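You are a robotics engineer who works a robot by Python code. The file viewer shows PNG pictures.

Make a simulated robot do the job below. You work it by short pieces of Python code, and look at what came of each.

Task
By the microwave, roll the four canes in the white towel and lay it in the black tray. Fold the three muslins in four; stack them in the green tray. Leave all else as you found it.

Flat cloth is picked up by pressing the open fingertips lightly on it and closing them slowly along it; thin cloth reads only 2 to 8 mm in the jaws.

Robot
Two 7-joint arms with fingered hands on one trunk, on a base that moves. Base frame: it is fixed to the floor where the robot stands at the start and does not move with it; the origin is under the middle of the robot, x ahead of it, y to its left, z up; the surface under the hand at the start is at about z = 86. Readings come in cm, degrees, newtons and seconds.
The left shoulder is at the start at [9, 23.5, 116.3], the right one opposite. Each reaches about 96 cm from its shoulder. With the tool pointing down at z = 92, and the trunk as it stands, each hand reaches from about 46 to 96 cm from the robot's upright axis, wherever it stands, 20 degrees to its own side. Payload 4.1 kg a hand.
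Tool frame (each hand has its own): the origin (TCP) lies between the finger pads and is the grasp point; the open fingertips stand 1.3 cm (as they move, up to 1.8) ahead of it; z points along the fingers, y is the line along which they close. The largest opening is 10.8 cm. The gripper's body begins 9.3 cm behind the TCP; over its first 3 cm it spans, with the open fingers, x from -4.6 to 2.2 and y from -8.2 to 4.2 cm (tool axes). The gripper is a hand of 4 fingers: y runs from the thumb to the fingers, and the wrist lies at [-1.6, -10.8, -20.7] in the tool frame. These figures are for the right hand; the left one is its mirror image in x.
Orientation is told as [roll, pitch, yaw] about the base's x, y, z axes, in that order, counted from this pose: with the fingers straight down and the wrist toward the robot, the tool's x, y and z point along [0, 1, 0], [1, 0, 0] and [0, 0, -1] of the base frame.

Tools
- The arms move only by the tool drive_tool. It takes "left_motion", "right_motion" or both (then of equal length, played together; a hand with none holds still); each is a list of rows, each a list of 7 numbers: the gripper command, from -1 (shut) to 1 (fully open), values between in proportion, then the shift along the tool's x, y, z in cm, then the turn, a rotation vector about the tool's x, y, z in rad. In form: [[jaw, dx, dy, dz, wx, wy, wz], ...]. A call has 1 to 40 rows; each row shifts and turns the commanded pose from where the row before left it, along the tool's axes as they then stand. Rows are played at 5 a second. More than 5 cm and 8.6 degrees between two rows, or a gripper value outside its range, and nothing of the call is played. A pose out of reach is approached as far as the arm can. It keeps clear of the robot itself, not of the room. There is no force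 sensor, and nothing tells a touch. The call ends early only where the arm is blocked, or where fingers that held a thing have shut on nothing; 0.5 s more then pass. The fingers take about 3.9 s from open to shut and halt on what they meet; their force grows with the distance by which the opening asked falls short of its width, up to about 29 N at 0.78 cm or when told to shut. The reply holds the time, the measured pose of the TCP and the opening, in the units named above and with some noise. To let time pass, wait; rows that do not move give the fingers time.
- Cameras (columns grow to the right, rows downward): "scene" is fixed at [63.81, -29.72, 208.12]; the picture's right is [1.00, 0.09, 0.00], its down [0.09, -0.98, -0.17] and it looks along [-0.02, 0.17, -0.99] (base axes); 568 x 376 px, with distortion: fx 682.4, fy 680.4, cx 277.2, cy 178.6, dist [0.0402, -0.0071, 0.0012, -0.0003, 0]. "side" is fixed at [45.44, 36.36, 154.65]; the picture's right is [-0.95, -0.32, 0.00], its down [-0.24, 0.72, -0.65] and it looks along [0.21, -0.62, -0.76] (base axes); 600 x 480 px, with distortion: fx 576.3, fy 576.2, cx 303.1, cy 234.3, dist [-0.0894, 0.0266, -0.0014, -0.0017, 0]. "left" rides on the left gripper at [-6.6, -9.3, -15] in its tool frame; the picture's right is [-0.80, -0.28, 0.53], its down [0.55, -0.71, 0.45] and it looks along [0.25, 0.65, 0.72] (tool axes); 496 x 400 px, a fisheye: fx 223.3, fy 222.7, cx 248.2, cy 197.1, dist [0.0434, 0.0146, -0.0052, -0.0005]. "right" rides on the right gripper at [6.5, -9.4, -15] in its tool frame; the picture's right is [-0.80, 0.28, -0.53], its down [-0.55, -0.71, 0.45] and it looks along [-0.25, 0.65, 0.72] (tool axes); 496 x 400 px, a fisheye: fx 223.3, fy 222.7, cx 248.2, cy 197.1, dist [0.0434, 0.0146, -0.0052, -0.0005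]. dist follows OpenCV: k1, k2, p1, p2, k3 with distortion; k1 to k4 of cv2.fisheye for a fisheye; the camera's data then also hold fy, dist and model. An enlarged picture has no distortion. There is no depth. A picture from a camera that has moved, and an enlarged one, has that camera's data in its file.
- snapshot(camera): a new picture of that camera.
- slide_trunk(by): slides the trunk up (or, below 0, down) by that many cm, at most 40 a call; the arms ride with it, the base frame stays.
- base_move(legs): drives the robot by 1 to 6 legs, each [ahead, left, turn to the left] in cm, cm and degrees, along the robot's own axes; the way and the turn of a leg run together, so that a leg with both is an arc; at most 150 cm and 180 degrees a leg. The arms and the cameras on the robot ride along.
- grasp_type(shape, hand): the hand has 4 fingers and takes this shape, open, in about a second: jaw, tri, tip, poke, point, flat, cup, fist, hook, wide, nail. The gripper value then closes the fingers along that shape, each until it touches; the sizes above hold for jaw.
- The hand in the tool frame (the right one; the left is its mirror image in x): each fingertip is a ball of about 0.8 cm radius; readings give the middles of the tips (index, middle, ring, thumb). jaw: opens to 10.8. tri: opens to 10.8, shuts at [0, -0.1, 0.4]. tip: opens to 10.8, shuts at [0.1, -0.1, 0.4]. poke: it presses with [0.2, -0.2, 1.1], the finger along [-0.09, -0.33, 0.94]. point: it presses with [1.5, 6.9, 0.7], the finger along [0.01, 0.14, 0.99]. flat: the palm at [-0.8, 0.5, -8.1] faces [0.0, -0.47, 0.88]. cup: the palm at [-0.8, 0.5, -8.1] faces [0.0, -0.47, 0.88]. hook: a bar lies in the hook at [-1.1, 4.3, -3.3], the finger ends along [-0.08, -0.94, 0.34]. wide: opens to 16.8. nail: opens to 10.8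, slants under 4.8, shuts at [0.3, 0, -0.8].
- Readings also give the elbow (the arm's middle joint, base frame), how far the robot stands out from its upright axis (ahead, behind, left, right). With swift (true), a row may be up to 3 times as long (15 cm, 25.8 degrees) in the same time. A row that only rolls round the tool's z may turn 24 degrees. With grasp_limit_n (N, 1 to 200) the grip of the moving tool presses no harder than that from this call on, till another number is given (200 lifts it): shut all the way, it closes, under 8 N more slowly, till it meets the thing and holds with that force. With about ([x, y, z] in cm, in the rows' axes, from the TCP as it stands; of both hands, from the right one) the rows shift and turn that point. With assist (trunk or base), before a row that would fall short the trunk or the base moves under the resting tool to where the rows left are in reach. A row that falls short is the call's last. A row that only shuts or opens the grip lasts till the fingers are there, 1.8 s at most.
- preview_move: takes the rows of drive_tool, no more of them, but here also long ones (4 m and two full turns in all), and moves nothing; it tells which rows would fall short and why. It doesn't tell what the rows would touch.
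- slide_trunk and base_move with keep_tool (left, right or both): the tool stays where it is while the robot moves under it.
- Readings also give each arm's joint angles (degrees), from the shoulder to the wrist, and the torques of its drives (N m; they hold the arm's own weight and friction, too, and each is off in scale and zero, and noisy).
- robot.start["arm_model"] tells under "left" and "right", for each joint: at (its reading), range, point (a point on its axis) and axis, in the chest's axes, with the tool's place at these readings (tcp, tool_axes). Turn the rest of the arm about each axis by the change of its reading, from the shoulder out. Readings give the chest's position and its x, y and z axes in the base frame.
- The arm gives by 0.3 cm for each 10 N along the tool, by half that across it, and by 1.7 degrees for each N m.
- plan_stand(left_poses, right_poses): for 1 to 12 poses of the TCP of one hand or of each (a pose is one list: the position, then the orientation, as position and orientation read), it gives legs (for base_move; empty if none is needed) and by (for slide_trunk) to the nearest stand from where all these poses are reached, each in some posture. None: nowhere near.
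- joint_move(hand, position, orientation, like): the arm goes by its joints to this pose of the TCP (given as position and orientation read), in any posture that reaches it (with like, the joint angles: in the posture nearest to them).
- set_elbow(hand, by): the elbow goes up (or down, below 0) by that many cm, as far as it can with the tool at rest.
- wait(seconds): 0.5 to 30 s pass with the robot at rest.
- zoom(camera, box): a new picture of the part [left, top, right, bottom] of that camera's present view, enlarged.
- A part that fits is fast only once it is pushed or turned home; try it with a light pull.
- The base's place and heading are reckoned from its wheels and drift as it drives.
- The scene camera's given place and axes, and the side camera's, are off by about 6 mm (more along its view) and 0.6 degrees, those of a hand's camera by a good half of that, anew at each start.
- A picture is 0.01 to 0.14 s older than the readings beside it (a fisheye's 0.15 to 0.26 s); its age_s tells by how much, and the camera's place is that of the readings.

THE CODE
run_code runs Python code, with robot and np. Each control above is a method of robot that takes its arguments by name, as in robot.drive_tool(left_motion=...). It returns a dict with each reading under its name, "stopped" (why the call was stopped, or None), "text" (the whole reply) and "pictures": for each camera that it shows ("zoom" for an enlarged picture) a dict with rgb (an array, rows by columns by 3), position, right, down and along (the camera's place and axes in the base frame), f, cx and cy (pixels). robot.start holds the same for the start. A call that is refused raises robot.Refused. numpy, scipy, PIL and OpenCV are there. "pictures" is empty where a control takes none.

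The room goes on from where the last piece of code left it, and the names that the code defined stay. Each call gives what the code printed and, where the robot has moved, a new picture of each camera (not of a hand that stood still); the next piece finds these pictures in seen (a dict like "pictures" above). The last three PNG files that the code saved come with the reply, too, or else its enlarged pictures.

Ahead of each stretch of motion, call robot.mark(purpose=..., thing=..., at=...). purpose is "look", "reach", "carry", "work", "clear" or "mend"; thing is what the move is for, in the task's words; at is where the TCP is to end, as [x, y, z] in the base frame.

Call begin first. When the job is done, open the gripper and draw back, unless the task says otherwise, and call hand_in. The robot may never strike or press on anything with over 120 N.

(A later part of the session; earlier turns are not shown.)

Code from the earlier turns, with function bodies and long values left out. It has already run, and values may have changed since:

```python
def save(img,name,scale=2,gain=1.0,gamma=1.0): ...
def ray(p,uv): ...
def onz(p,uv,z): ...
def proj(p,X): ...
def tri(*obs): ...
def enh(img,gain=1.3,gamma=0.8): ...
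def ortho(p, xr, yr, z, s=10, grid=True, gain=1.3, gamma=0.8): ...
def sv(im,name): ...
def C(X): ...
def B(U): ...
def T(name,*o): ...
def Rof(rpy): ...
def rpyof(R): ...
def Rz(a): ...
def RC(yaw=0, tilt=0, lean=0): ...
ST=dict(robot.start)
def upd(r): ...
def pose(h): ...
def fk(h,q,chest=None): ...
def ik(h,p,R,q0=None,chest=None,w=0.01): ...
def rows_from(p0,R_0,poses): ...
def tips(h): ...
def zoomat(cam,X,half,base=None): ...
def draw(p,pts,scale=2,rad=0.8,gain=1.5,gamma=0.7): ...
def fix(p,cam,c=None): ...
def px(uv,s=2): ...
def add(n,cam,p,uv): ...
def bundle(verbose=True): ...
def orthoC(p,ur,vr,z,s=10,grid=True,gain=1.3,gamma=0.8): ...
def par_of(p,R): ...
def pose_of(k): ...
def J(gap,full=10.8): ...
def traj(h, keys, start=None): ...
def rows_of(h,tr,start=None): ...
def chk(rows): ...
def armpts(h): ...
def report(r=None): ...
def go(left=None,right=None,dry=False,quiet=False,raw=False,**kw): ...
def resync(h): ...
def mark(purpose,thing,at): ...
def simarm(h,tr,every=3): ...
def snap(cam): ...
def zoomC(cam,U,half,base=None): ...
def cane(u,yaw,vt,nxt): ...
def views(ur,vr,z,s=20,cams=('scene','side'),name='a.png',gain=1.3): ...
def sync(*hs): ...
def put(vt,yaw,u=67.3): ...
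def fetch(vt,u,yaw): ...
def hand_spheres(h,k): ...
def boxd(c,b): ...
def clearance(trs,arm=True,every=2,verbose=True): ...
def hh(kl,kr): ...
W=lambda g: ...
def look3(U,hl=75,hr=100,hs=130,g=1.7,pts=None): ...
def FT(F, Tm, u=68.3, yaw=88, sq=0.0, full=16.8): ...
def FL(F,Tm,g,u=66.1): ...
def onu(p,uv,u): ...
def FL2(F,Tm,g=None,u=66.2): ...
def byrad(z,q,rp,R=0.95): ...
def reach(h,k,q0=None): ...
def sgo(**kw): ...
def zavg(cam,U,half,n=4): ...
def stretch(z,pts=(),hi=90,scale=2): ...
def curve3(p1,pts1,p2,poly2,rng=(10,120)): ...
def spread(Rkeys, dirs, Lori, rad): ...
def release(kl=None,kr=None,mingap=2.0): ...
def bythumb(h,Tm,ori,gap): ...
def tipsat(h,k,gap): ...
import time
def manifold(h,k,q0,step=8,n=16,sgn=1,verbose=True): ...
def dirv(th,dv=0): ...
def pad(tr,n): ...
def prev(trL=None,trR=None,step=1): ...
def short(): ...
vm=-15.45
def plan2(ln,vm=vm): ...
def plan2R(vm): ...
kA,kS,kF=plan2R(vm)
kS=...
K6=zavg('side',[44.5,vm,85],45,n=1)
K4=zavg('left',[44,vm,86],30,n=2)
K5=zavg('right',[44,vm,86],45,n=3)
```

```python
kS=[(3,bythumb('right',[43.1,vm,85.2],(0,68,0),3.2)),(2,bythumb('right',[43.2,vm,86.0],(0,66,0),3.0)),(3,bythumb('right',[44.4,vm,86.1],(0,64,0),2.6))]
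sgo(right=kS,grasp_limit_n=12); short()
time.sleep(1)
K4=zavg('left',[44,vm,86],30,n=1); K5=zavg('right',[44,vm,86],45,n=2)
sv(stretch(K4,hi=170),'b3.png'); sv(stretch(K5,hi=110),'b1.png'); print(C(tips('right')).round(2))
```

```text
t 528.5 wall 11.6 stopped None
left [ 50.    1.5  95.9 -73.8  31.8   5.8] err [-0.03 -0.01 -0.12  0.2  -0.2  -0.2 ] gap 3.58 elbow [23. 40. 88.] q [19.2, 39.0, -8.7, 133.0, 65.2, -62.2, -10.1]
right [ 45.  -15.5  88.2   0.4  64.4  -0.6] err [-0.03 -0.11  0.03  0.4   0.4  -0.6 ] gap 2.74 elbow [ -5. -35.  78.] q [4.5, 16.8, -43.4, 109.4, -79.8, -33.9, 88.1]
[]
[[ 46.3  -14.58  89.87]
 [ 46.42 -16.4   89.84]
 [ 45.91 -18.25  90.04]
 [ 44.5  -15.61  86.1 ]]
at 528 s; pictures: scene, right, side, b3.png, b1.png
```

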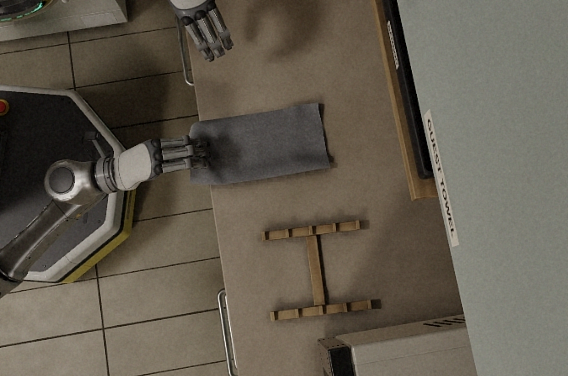

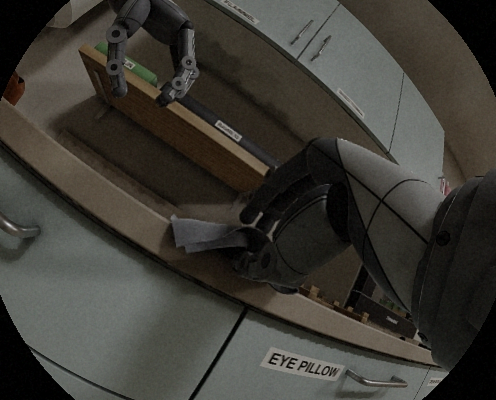

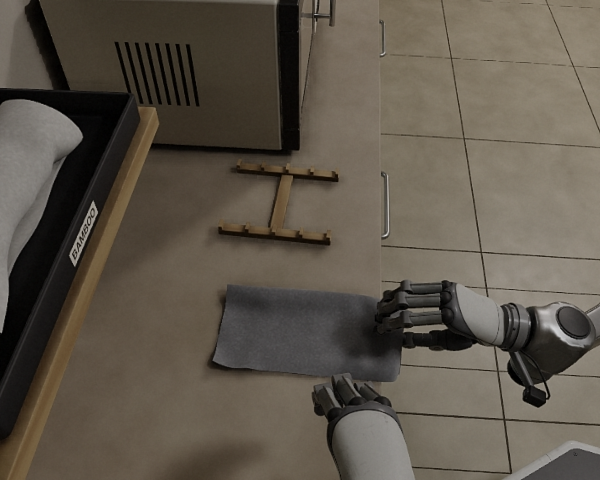

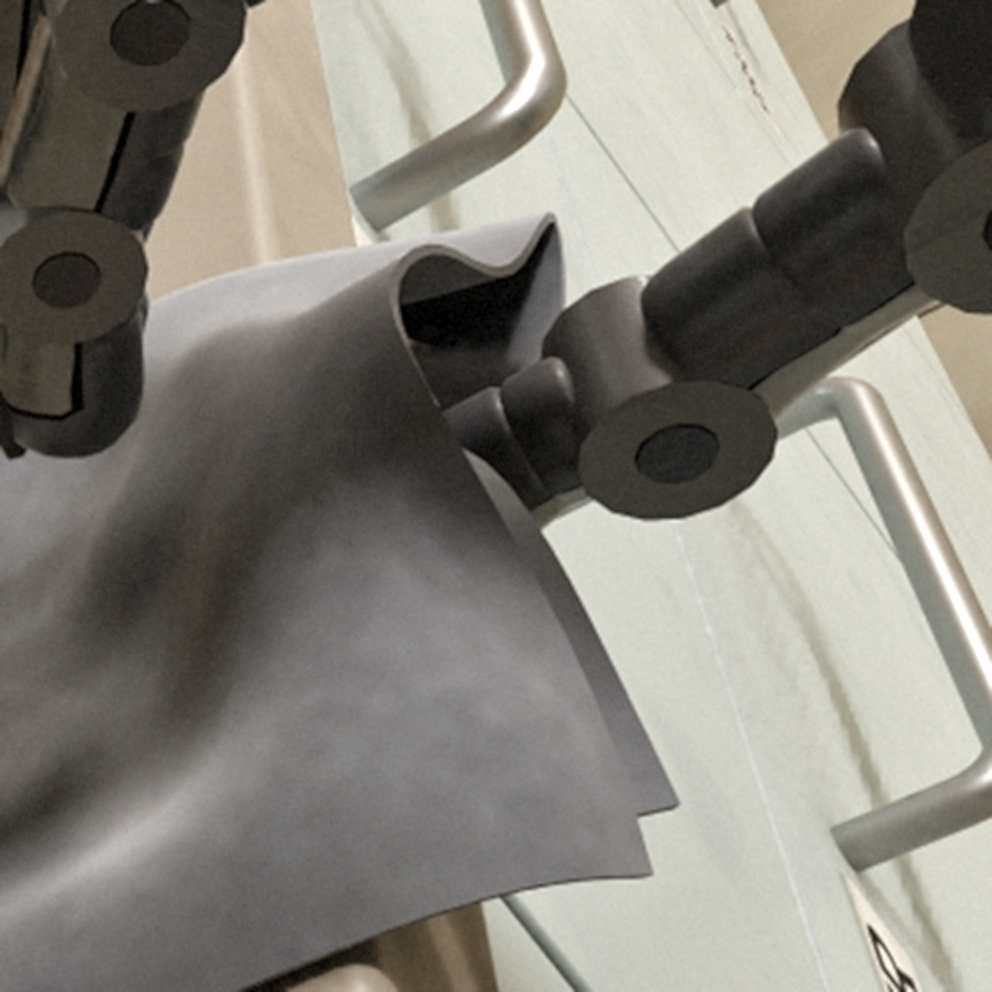

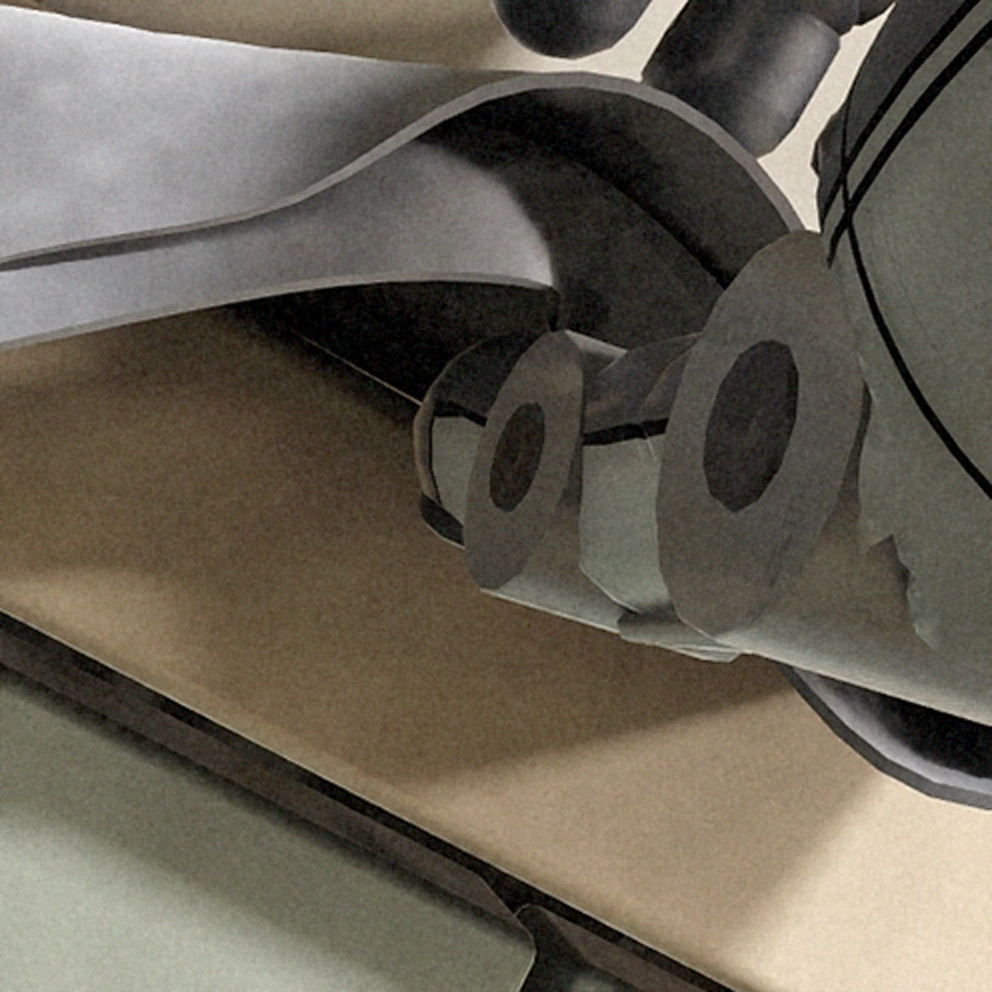

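```python
kS=[(5,bythumb('right',[43.3,vm,85.9],(0,96,0),3.0)),(3,bythumb('right',[44.45,vm,86.2],(0,98,0),2.6))]
tr=traj('right',kS); print(chk(rows_of('right',tr))); clearance({'right':tr})
for k in tr: print(tipsat('right',k,3)[[1,3]].round(1).tolist())
if prev(None,tr):
    sgo(right=kS,grasp_limit_n=12); short()
    time.sleep(1)
    K4=zavg('left',[44,vm,86],30,n=1); K5=zavg('right',[44,vm,86],45,n=2)
    sv(stretch(K4,hi=170),'b3.png'); sv(stretch(K5,hi=110),'b1.png'); print(C(tips('right')).round(2))
```

```text
(np.float64(0.68), np.float64(9.2))
close: {} hands (20.6, 0, (np.int64(4), np.int64(4)))
[[46.1, -16.4, 90.1], [44.2, -15.5, 85.9]]
[[45.2, -16.4, 90.2], [43.9, -15.5, 85.8]]
[[44.2, -16.3, 90.4], [43.6, -15.5, 85.8]]
[[43.3, -16.3, 90.5], [43.4, -15.5, 85.9]]
[[42.9, -16.3, 90.5], [43.3, -15.4, 85.9]]
[[43.2, -16.3, 90.5], [43.6, -15.5, 85.9]]
[[43.7, -16.4, 90.6], [44.2, -15.5, 86.0]]
[[43.9, -16.4, 90.6], [44.5, -15.5, 86.0]]
['every row is in reach']
EXC step too long right (np.float64(0.68), np.float64(9.2))
[]
[[ 46.3  -14.58  89.87]
 [ 46.42 -16.4   89.84]
 [ 45.91 -18.25  90.04]
 [ 44.5  -15.61  86.1 ]]
at 528 s; pictures: scene, side, b3.png, b1.png
```

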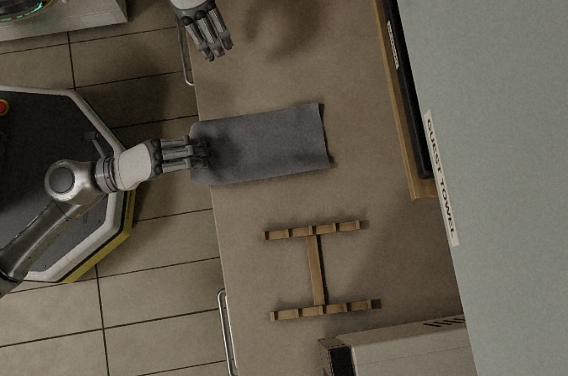

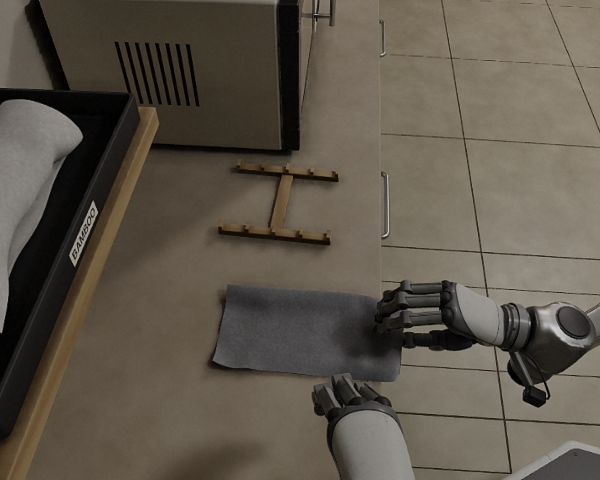

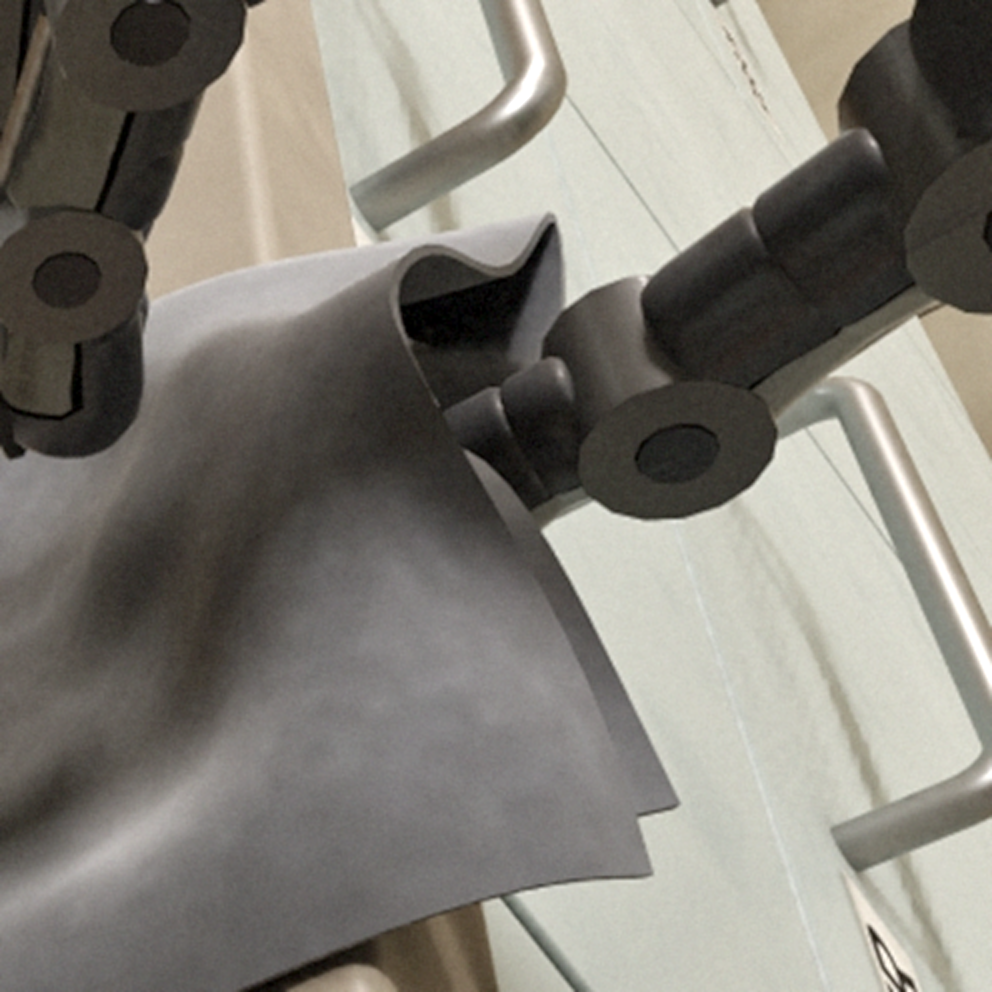

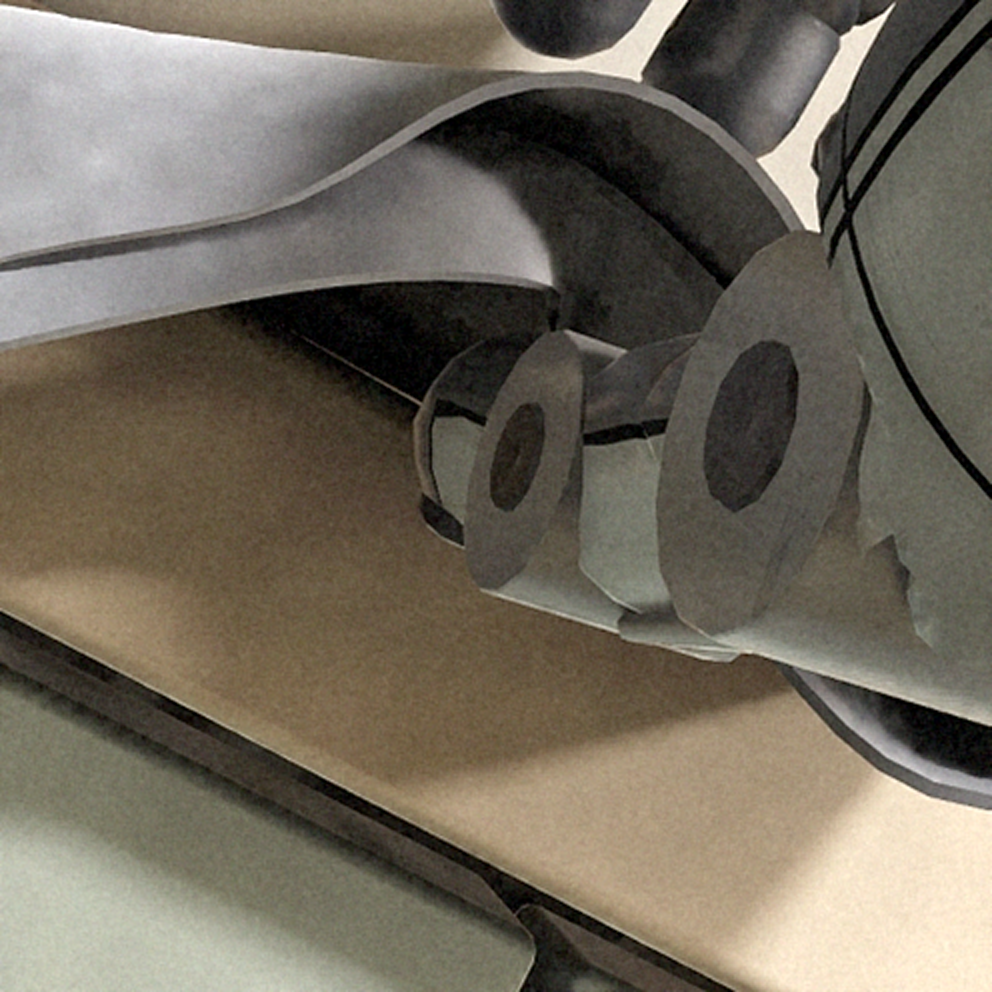

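```python
kS=[(6,bythumb('right',[43.2,vm,85.9],(0,96,0),3.0)),(4,bythumb('right',[44.45,vm,86.2],(0,98,0),2.6))]
sgo(right=kS,grasp_limit_n=12); short()
time.sleep(1)
K4=zavg('left',[44,vm,86],30,n=1); K5=zavg('right',[44,vm,86],45,n=2)
sv(stretch(K4,hi=170),'b3.png'); sv(stretch(K5,hi=110),'b1.png'); print(C(tips('right')).round(2))
```

```text
t 530.8 wall 11.5 stopped None
left [ 50.    1.5  95.9 -73.8  31.8   5.8] err [-0.02 -0.03 -0.12  0.2  -0.2  -0.2 ] gap 3.58 elbow [23. 40. 88.] q [19.2, 39.0, -8.6, 133.0, 65.2, -62.2, -10.1]
right [  43.8  -15.5   88.3  177.    82.  -177. ] err [-5.00e-02 -1.20e-01 -3.00e-02  1.77e+02 -1.60e+01 -1.77e+02] gap 2.71 elbow [  1. -40.  81.] q [15.0, 23.4, -51.3, 87.9, -126.4, -64.5, 139.9]
[]
[[ 43.9  -14.59  90.28]
 [ 44.04 -16.41  90.4 ]
 [ 43.51 -18.26  90.3 ]
 [ 44.51 -15.64  86.22]]
at 531 s; pictures: scene, right, side, b3.png, b1.png
```

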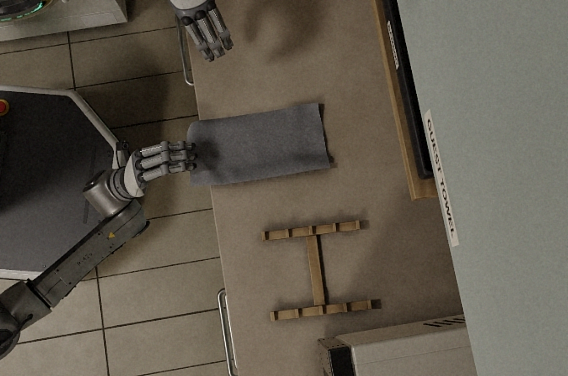

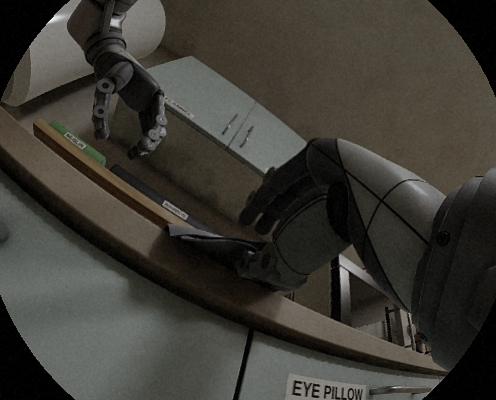

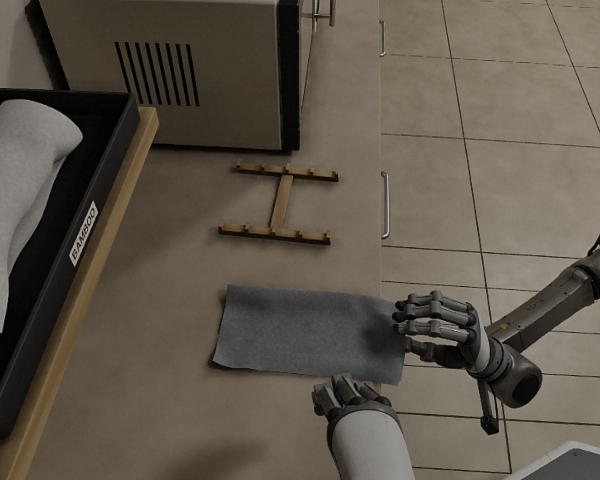

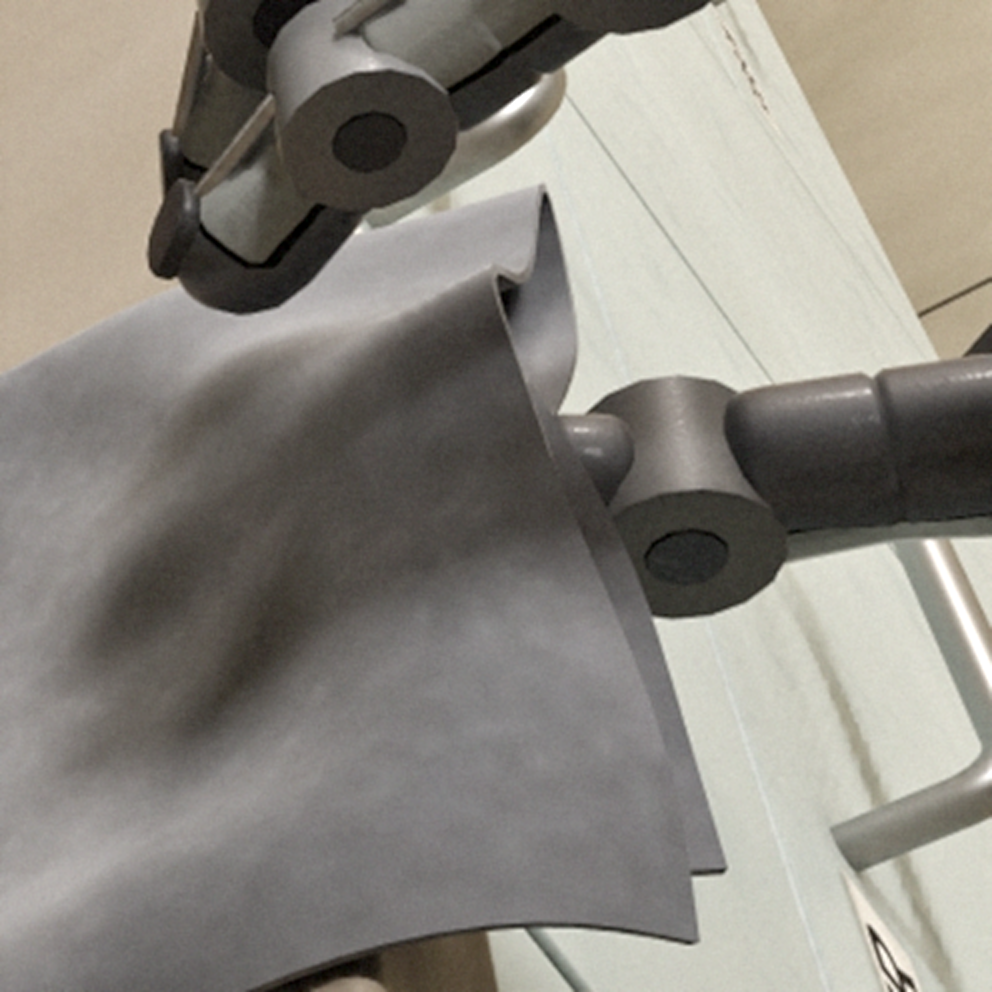

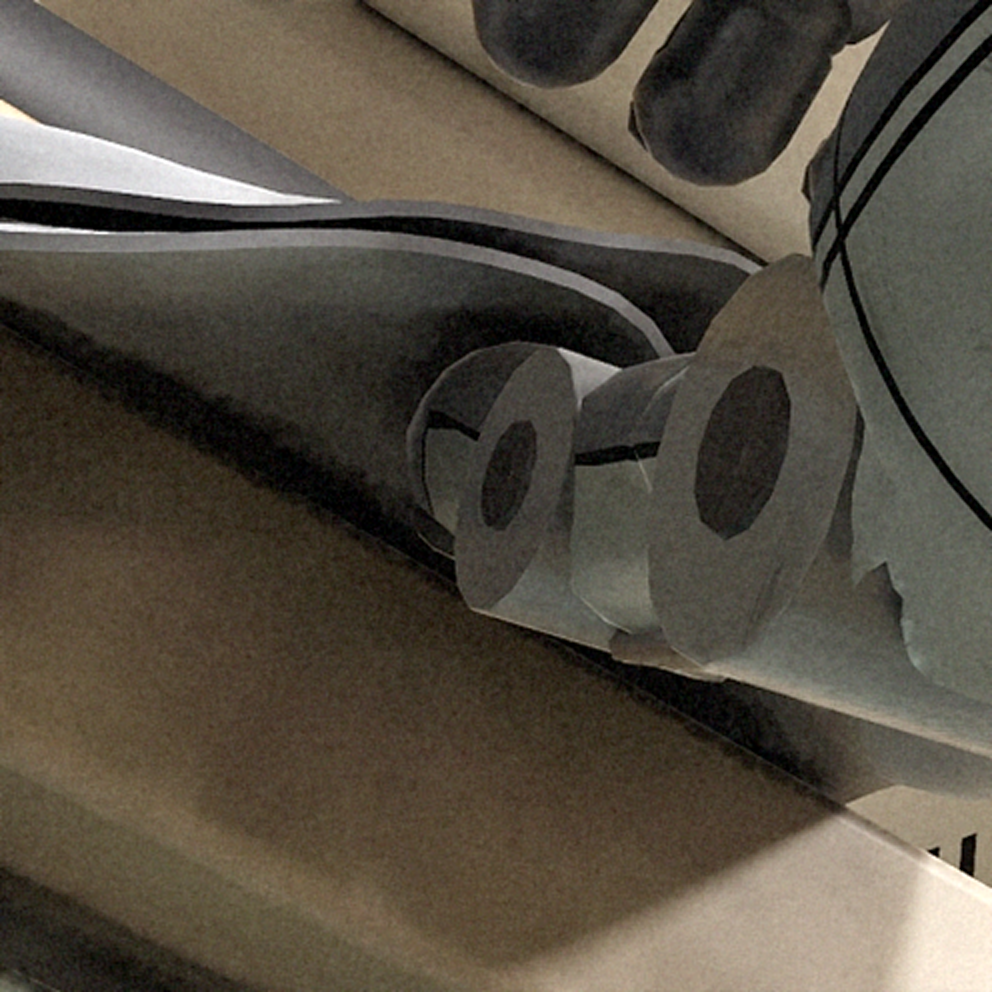

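```python
sgo(right=[(3,bythumb('right',[44.6,vm,86.1],(0,86,0),0)),(3,bythumb('right',[44.6,vm,86.1],(0,86,0),0))],grasp_limit_n=12); short()
time.sleep(0.5)
print(ST['right_fingertips'])
kF1=[(5,[43.2,vm,91,0,54,0,-1]),(8,[40.4,vm,98.6,0,12,0,-1])]
tr=traj('right',kF1); print(chk(rows_of('right',tr))); okk=prev(None,traj('right',kF1+kF[2:]))
K4=zavg('left',[44,vm,86],30,n=1); K5=zavg('side',[44,vm,86],45,n=1)
sv(stretch(K4,hi=170),'b3.png'); sv(stretch(K5,hi=140),'b1.png')
```

```text
t 533.3 wall 11.7 stopped None
left [ 50.    1.5  95.9 -73.8  31.8   5.9] err [-0.03 -0.02 -0.12  0.2  -0.2  -0.1 ] gap 3.58 elbow [24. 40. 88.] q [19.2, 39.1, -8.6, 133.0, 65.2, -62.2, -10.0]
right [ 44.4 -15.7  87.    4.5  86.2  -4.5] err [ 0.01 -0.1   0.    4.5   0.2  -4.5 ] gap 0.0 elbow [ -2. -40.  80.] q [11.1, 23.7, -48.9, 94.5, -118.0, -52.2, 132.3]
[]
[[0.86, 0.3, 0.55], [-0.9, 0.64, 0.64], [-2.77, 0.05, 0.07], [-0.06, -1.0, 0.54]]
(np.float64(1.34), np.float64(8.4))
['every row is in reach']
at 534 s; pictures: scene, right, side, b3.png, b1.png
```

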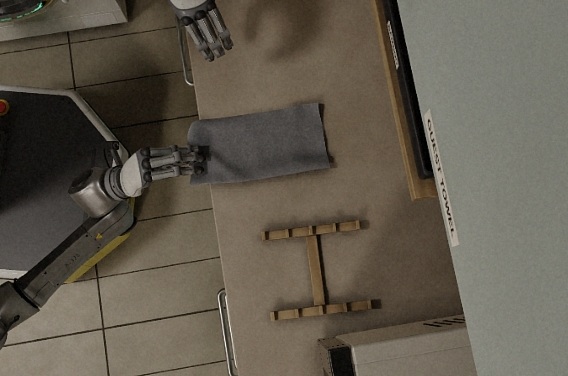

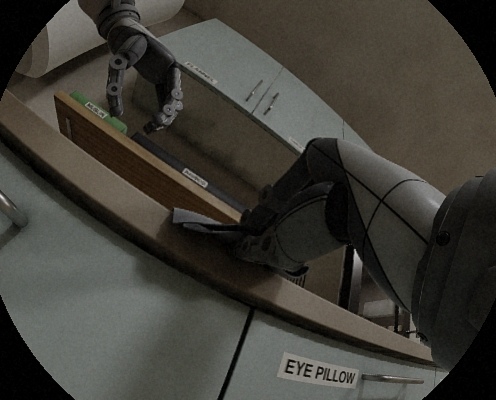

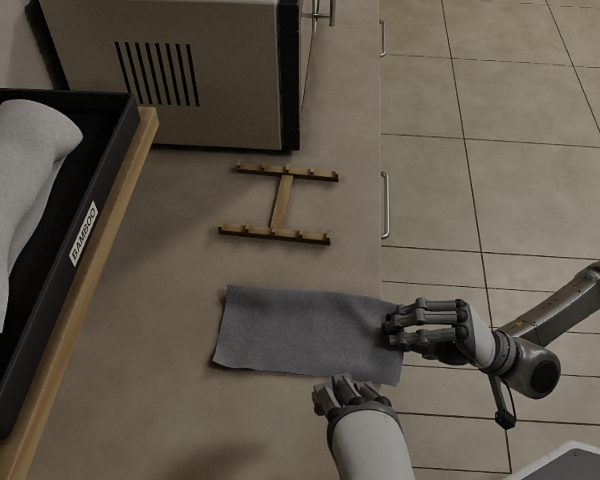

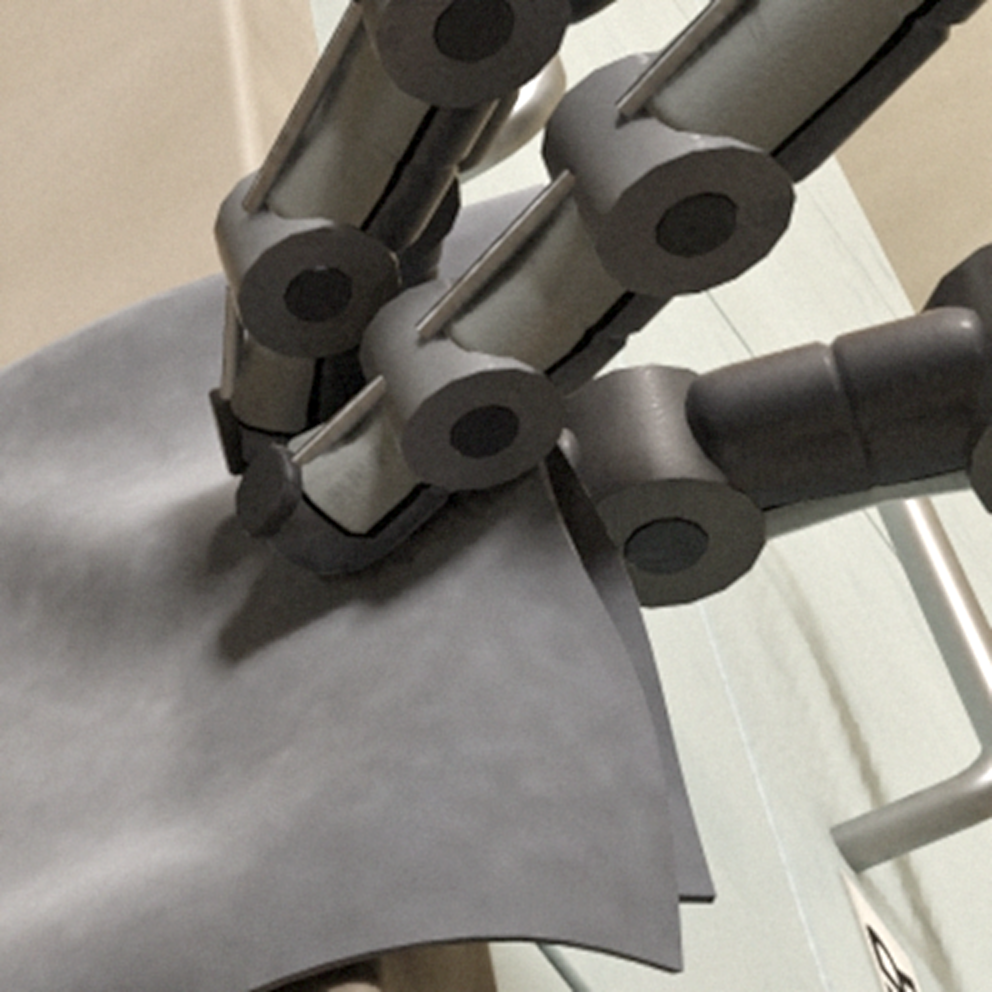

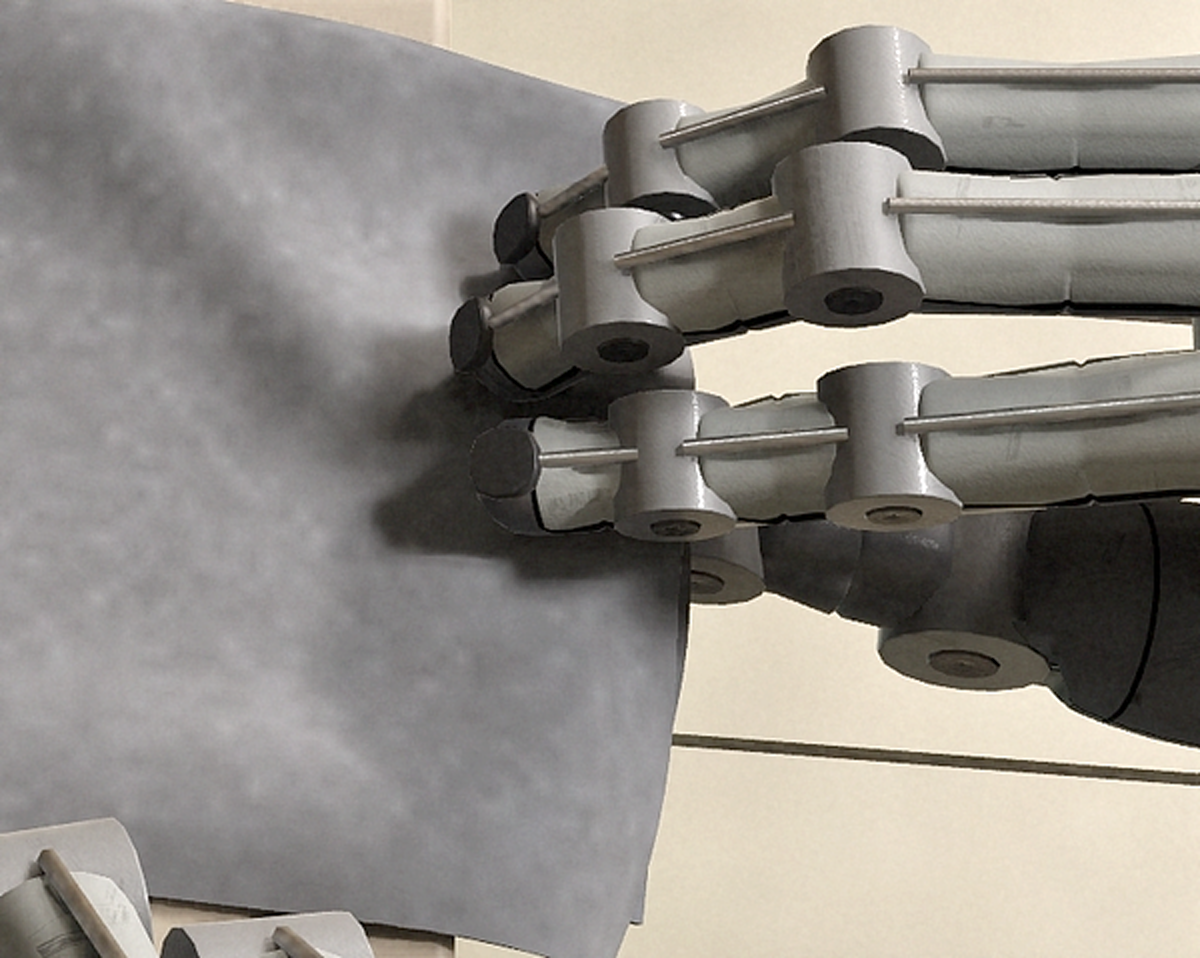

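```python
mark('work','grey muslin',[40.4,vm,98.6])
sgo(right=kF1,grasp_limit_n=12); short()
time.sleep(1.5)
K4=zavg('left',[47,vm,91],100,n=1); K5=zavg('side',[48,vm,90],90,n=1); S1=zavg('scene',[50,vm,86],60,n=2)
sv(stretch(K4,hi=170),'b3.png'); sv(stretch(K5,hi=140),'b1.png'); sv(stretch(S1,hi=150),'b2.png')
```

```text
t 537.2 wall 20.9 stopped None
left [ 50.    1.5  95.9 -73.8  31.8   5.8] err [-0.02 -0.02 -0.12  0.2  -0.2  -0.2 ] gap 3.58 elbow [23. 40. 88.] q [19.2, 39.1, -8.6, 133.2, 65.2, -62.2, -9.9]
right [ 40.4 -15.5  98.6  -0.2  12.2  -0.4] err [ 0.01 -0.06 -0.05 -0.2   0.2  -0.4 ] gap 0.0 elbow [ 21. -47. 101.] q [57.0, 35.4, -57.6, 142.9, 25.1, -108.7, 77.8]
[]
at 538 s; pictures: scene, right, side, b3.png, b1.png, b2.png
```

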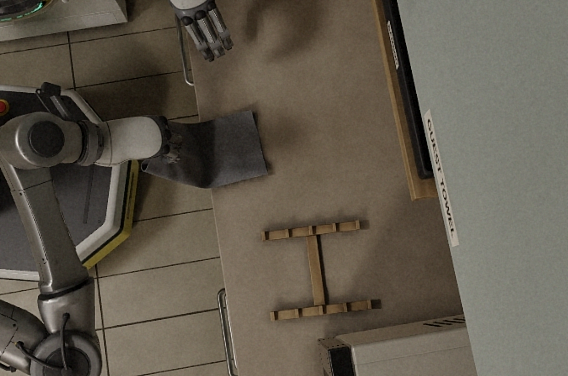

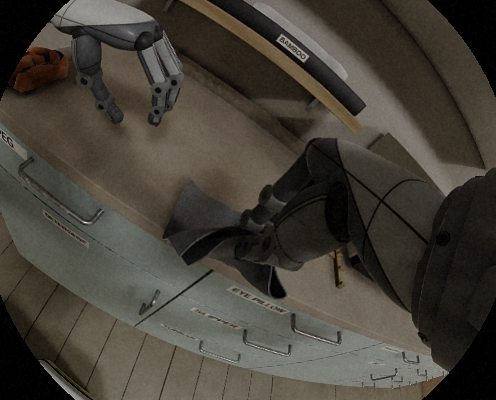

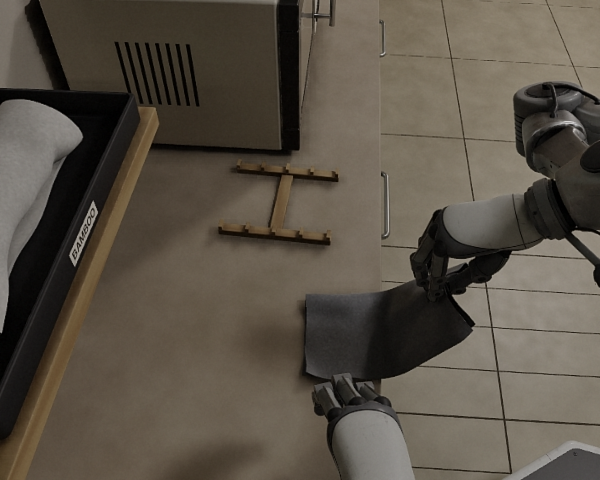

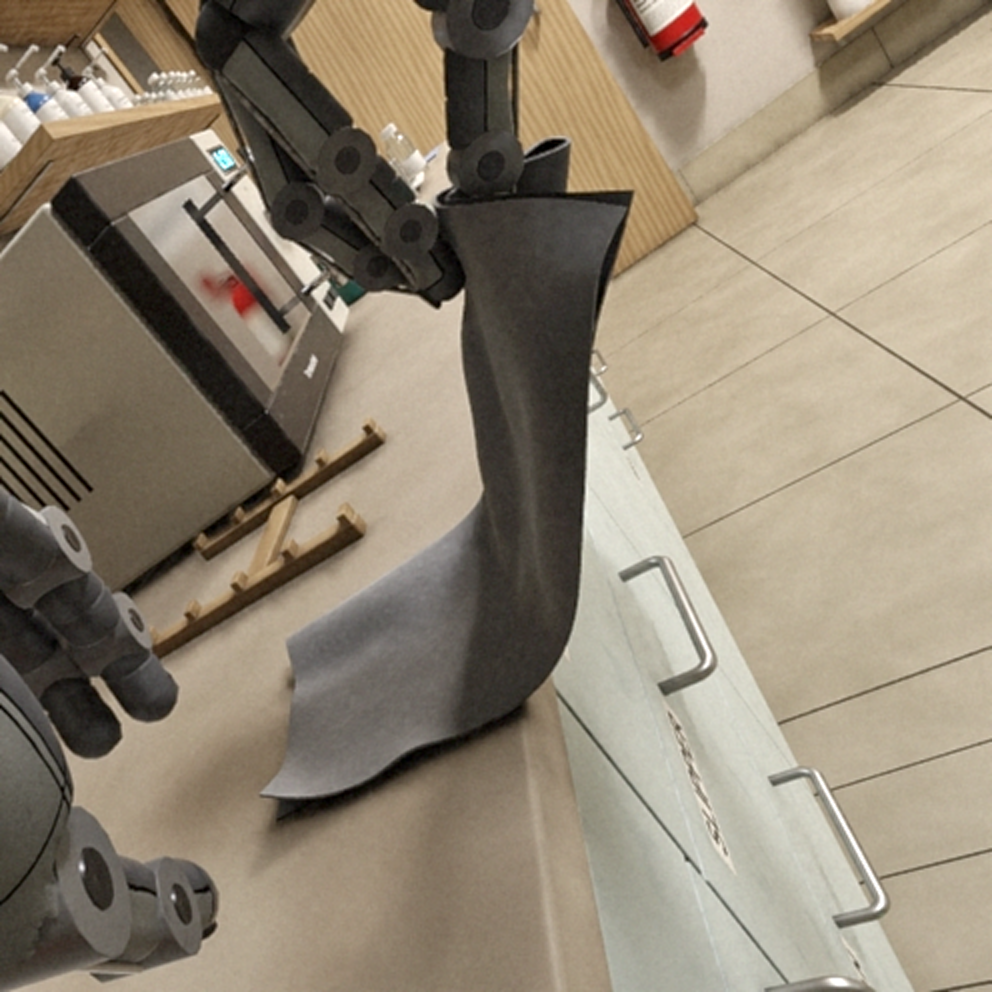

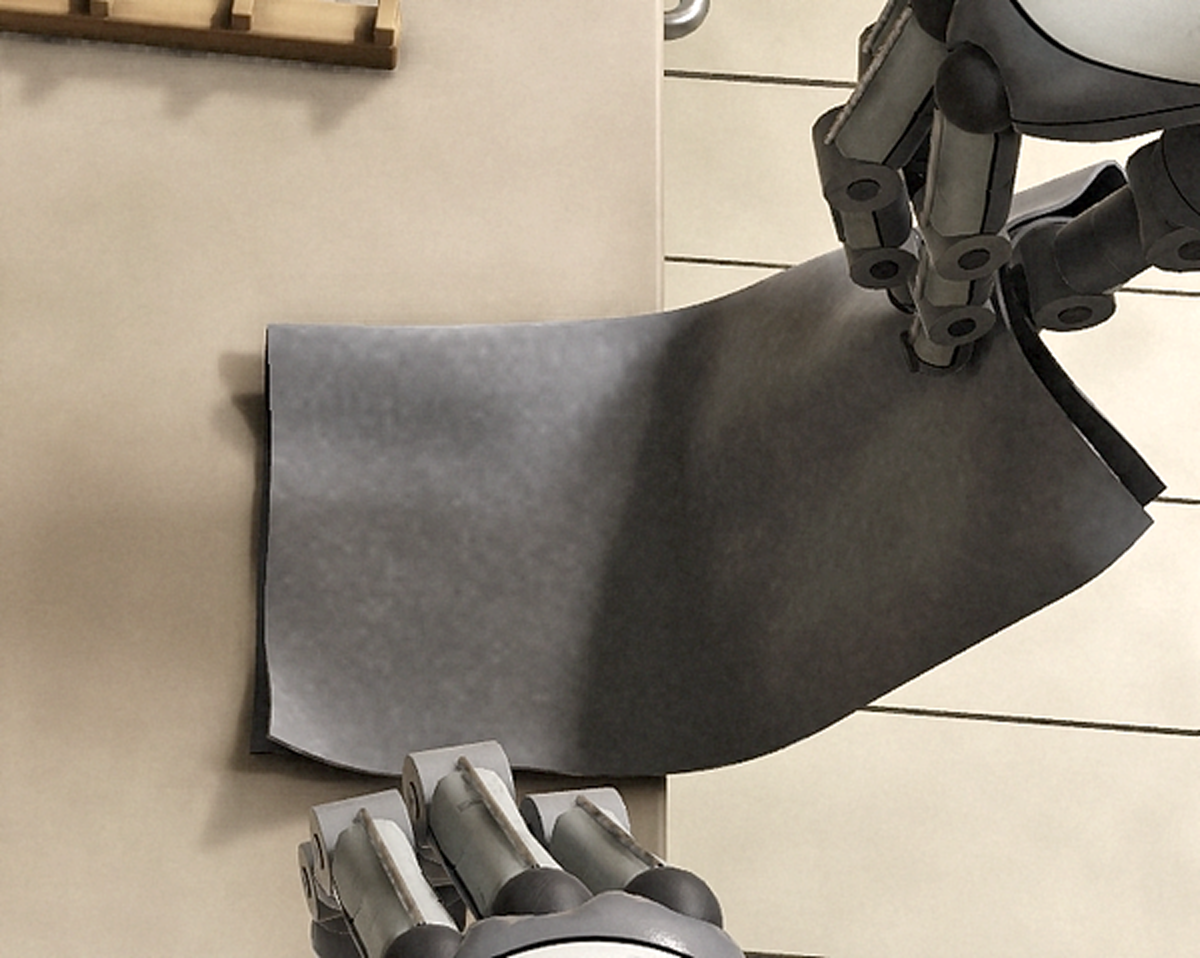

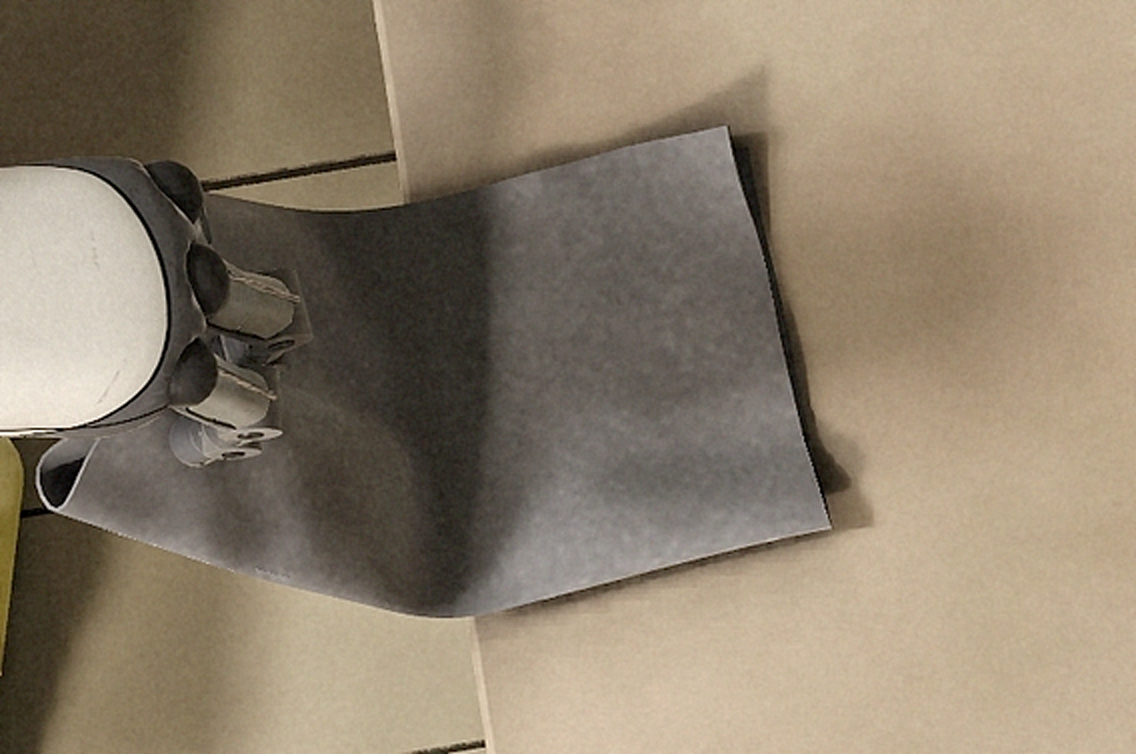

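```python
T('far left top',(S1,px((728,127))),(K5,px((269,737))),(K4,px((260,796))))
T('far left low',(S1,px((746,146))),(K5,px((251,752))),(K4,px((277,818))))
T('far right',(S1,px((831,528))),(K5,px((268,324))),(K4,px((286,640))))
for q in [(440,199),(560,168),(520,606),(650,573),(785,330)]: print(q,C(onz(S1,px(q),86.4)).round(2))
T('held top corner',(K5,px((1153,521))),(K4,px((627,206))))
T('held low corner',(K5,px((1166,487))),(K4,px((634,192))))
T('held spine',(K5,px((1115,162))),(K4,px((566,140))))
```

```text
far left top [56.19  4.48 87.45] ctr [55.65 -8.96 87.45] [0.05, 0.06, 0.1]
far left low [56.67  4.31 86.01] ctr [56.08 -9.23 86.01] [0.08, 0.08, 0.15]
far right [60.18 -7.13 87.23] ctr [ 56.78 -21.18  87.23] [0.05, 0.04, 0.07]
(440, 199) [[47.   -9.46 86.4 ]]
(560, 168) [[50.62 -9.09 86.4 ]]
(520, 606) [[ 47.59 -21.86  86.4 ]]
(650, 573) [[ 51.45 -21.5   86.4 ]]
(785, 330) [[ 56.42 -14.98  86.4 ]]
held top corner [37.81 -1.96 97.36] ctr [ 36.27 -10.86  97.36] [0.12, 0.12]
held low corner [37.69 -2.92 97.35] ctr [ 35.93 -11.76  97.35] [0.09, 0.09]
held spine [ 40.05 -10.97  98.25] ctr [ 36.31 -20.14  98.25] [0.25, 0.25]
at 538 s; pictures: none, as the robot has not moved
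```

```python
kF=[(2,[40.2,-15.5,99.45,1,8,0,-1]),(3,[43.3,-15.6,98.7,2,0,0,-1]),(3,[47.4,-15.5,96.5,3,-10,0,-1]),(2,[50.1,-15.4,94.0,4,-17,0,-1]),(3,[52.3,-15.3,91.8,4,-30,0,-1]),(3,[53.6,-15.2,89.4,4,-43,0,-1])]
tr=traj('right',kF); print(chk(rows_of('right',tr))); clearance({'right':tr},arm=False)
if prev(None,tr):
    mark('work','grey muslin',kF[-1][1])
    sgo(right=kF,grasp_limit_n=12); short()
    time.sleep(1.5)
    K4=zavg('left',[50,vm,87],70,n=1); K5=zavg('side',[50,vm,87],70,n=2); S1=zavg('right',[50,vm,86],110,n=1)
    sv(stretch(K4,hi=170),'b3.png'); sv(stretch(K5,hi=140),'b1.png'); sv(stretch(S1,hi=170),'b2.png')
```

```text
(np.float64(1.91), np.float64(5.3))
close: {} hands (9.7, 12, (np.int64(4), np.int64(10)))
['every row is in reach']
t 541.5 wall 22.8 stopped None
left [ 50.    1.5  95.9 -73.8  31.8   5.9] err [-0.02 -0.   -0.12  0.2  -0.2  -0.1 ] gap 3.58 elbow [23. 40. 88.] q [19.0, 39.0, -8.6, 133.3, 65.0, -62.2, -10.0]
right [ 53.6 -15.3  89.4   3.9 -43.1  -0.3] err [-0.03 -0.06  0.   -0.1  -0.1  -0.3 ] gap 0.0 elbow [ 30. -34. 109.] q [76.0, 18.7, -58.2, 70.3, 77.1, -102.5, 44.7]
[]
at 542 s; pictures: scene, right, side, b3.png, b1.png, b2.png
```

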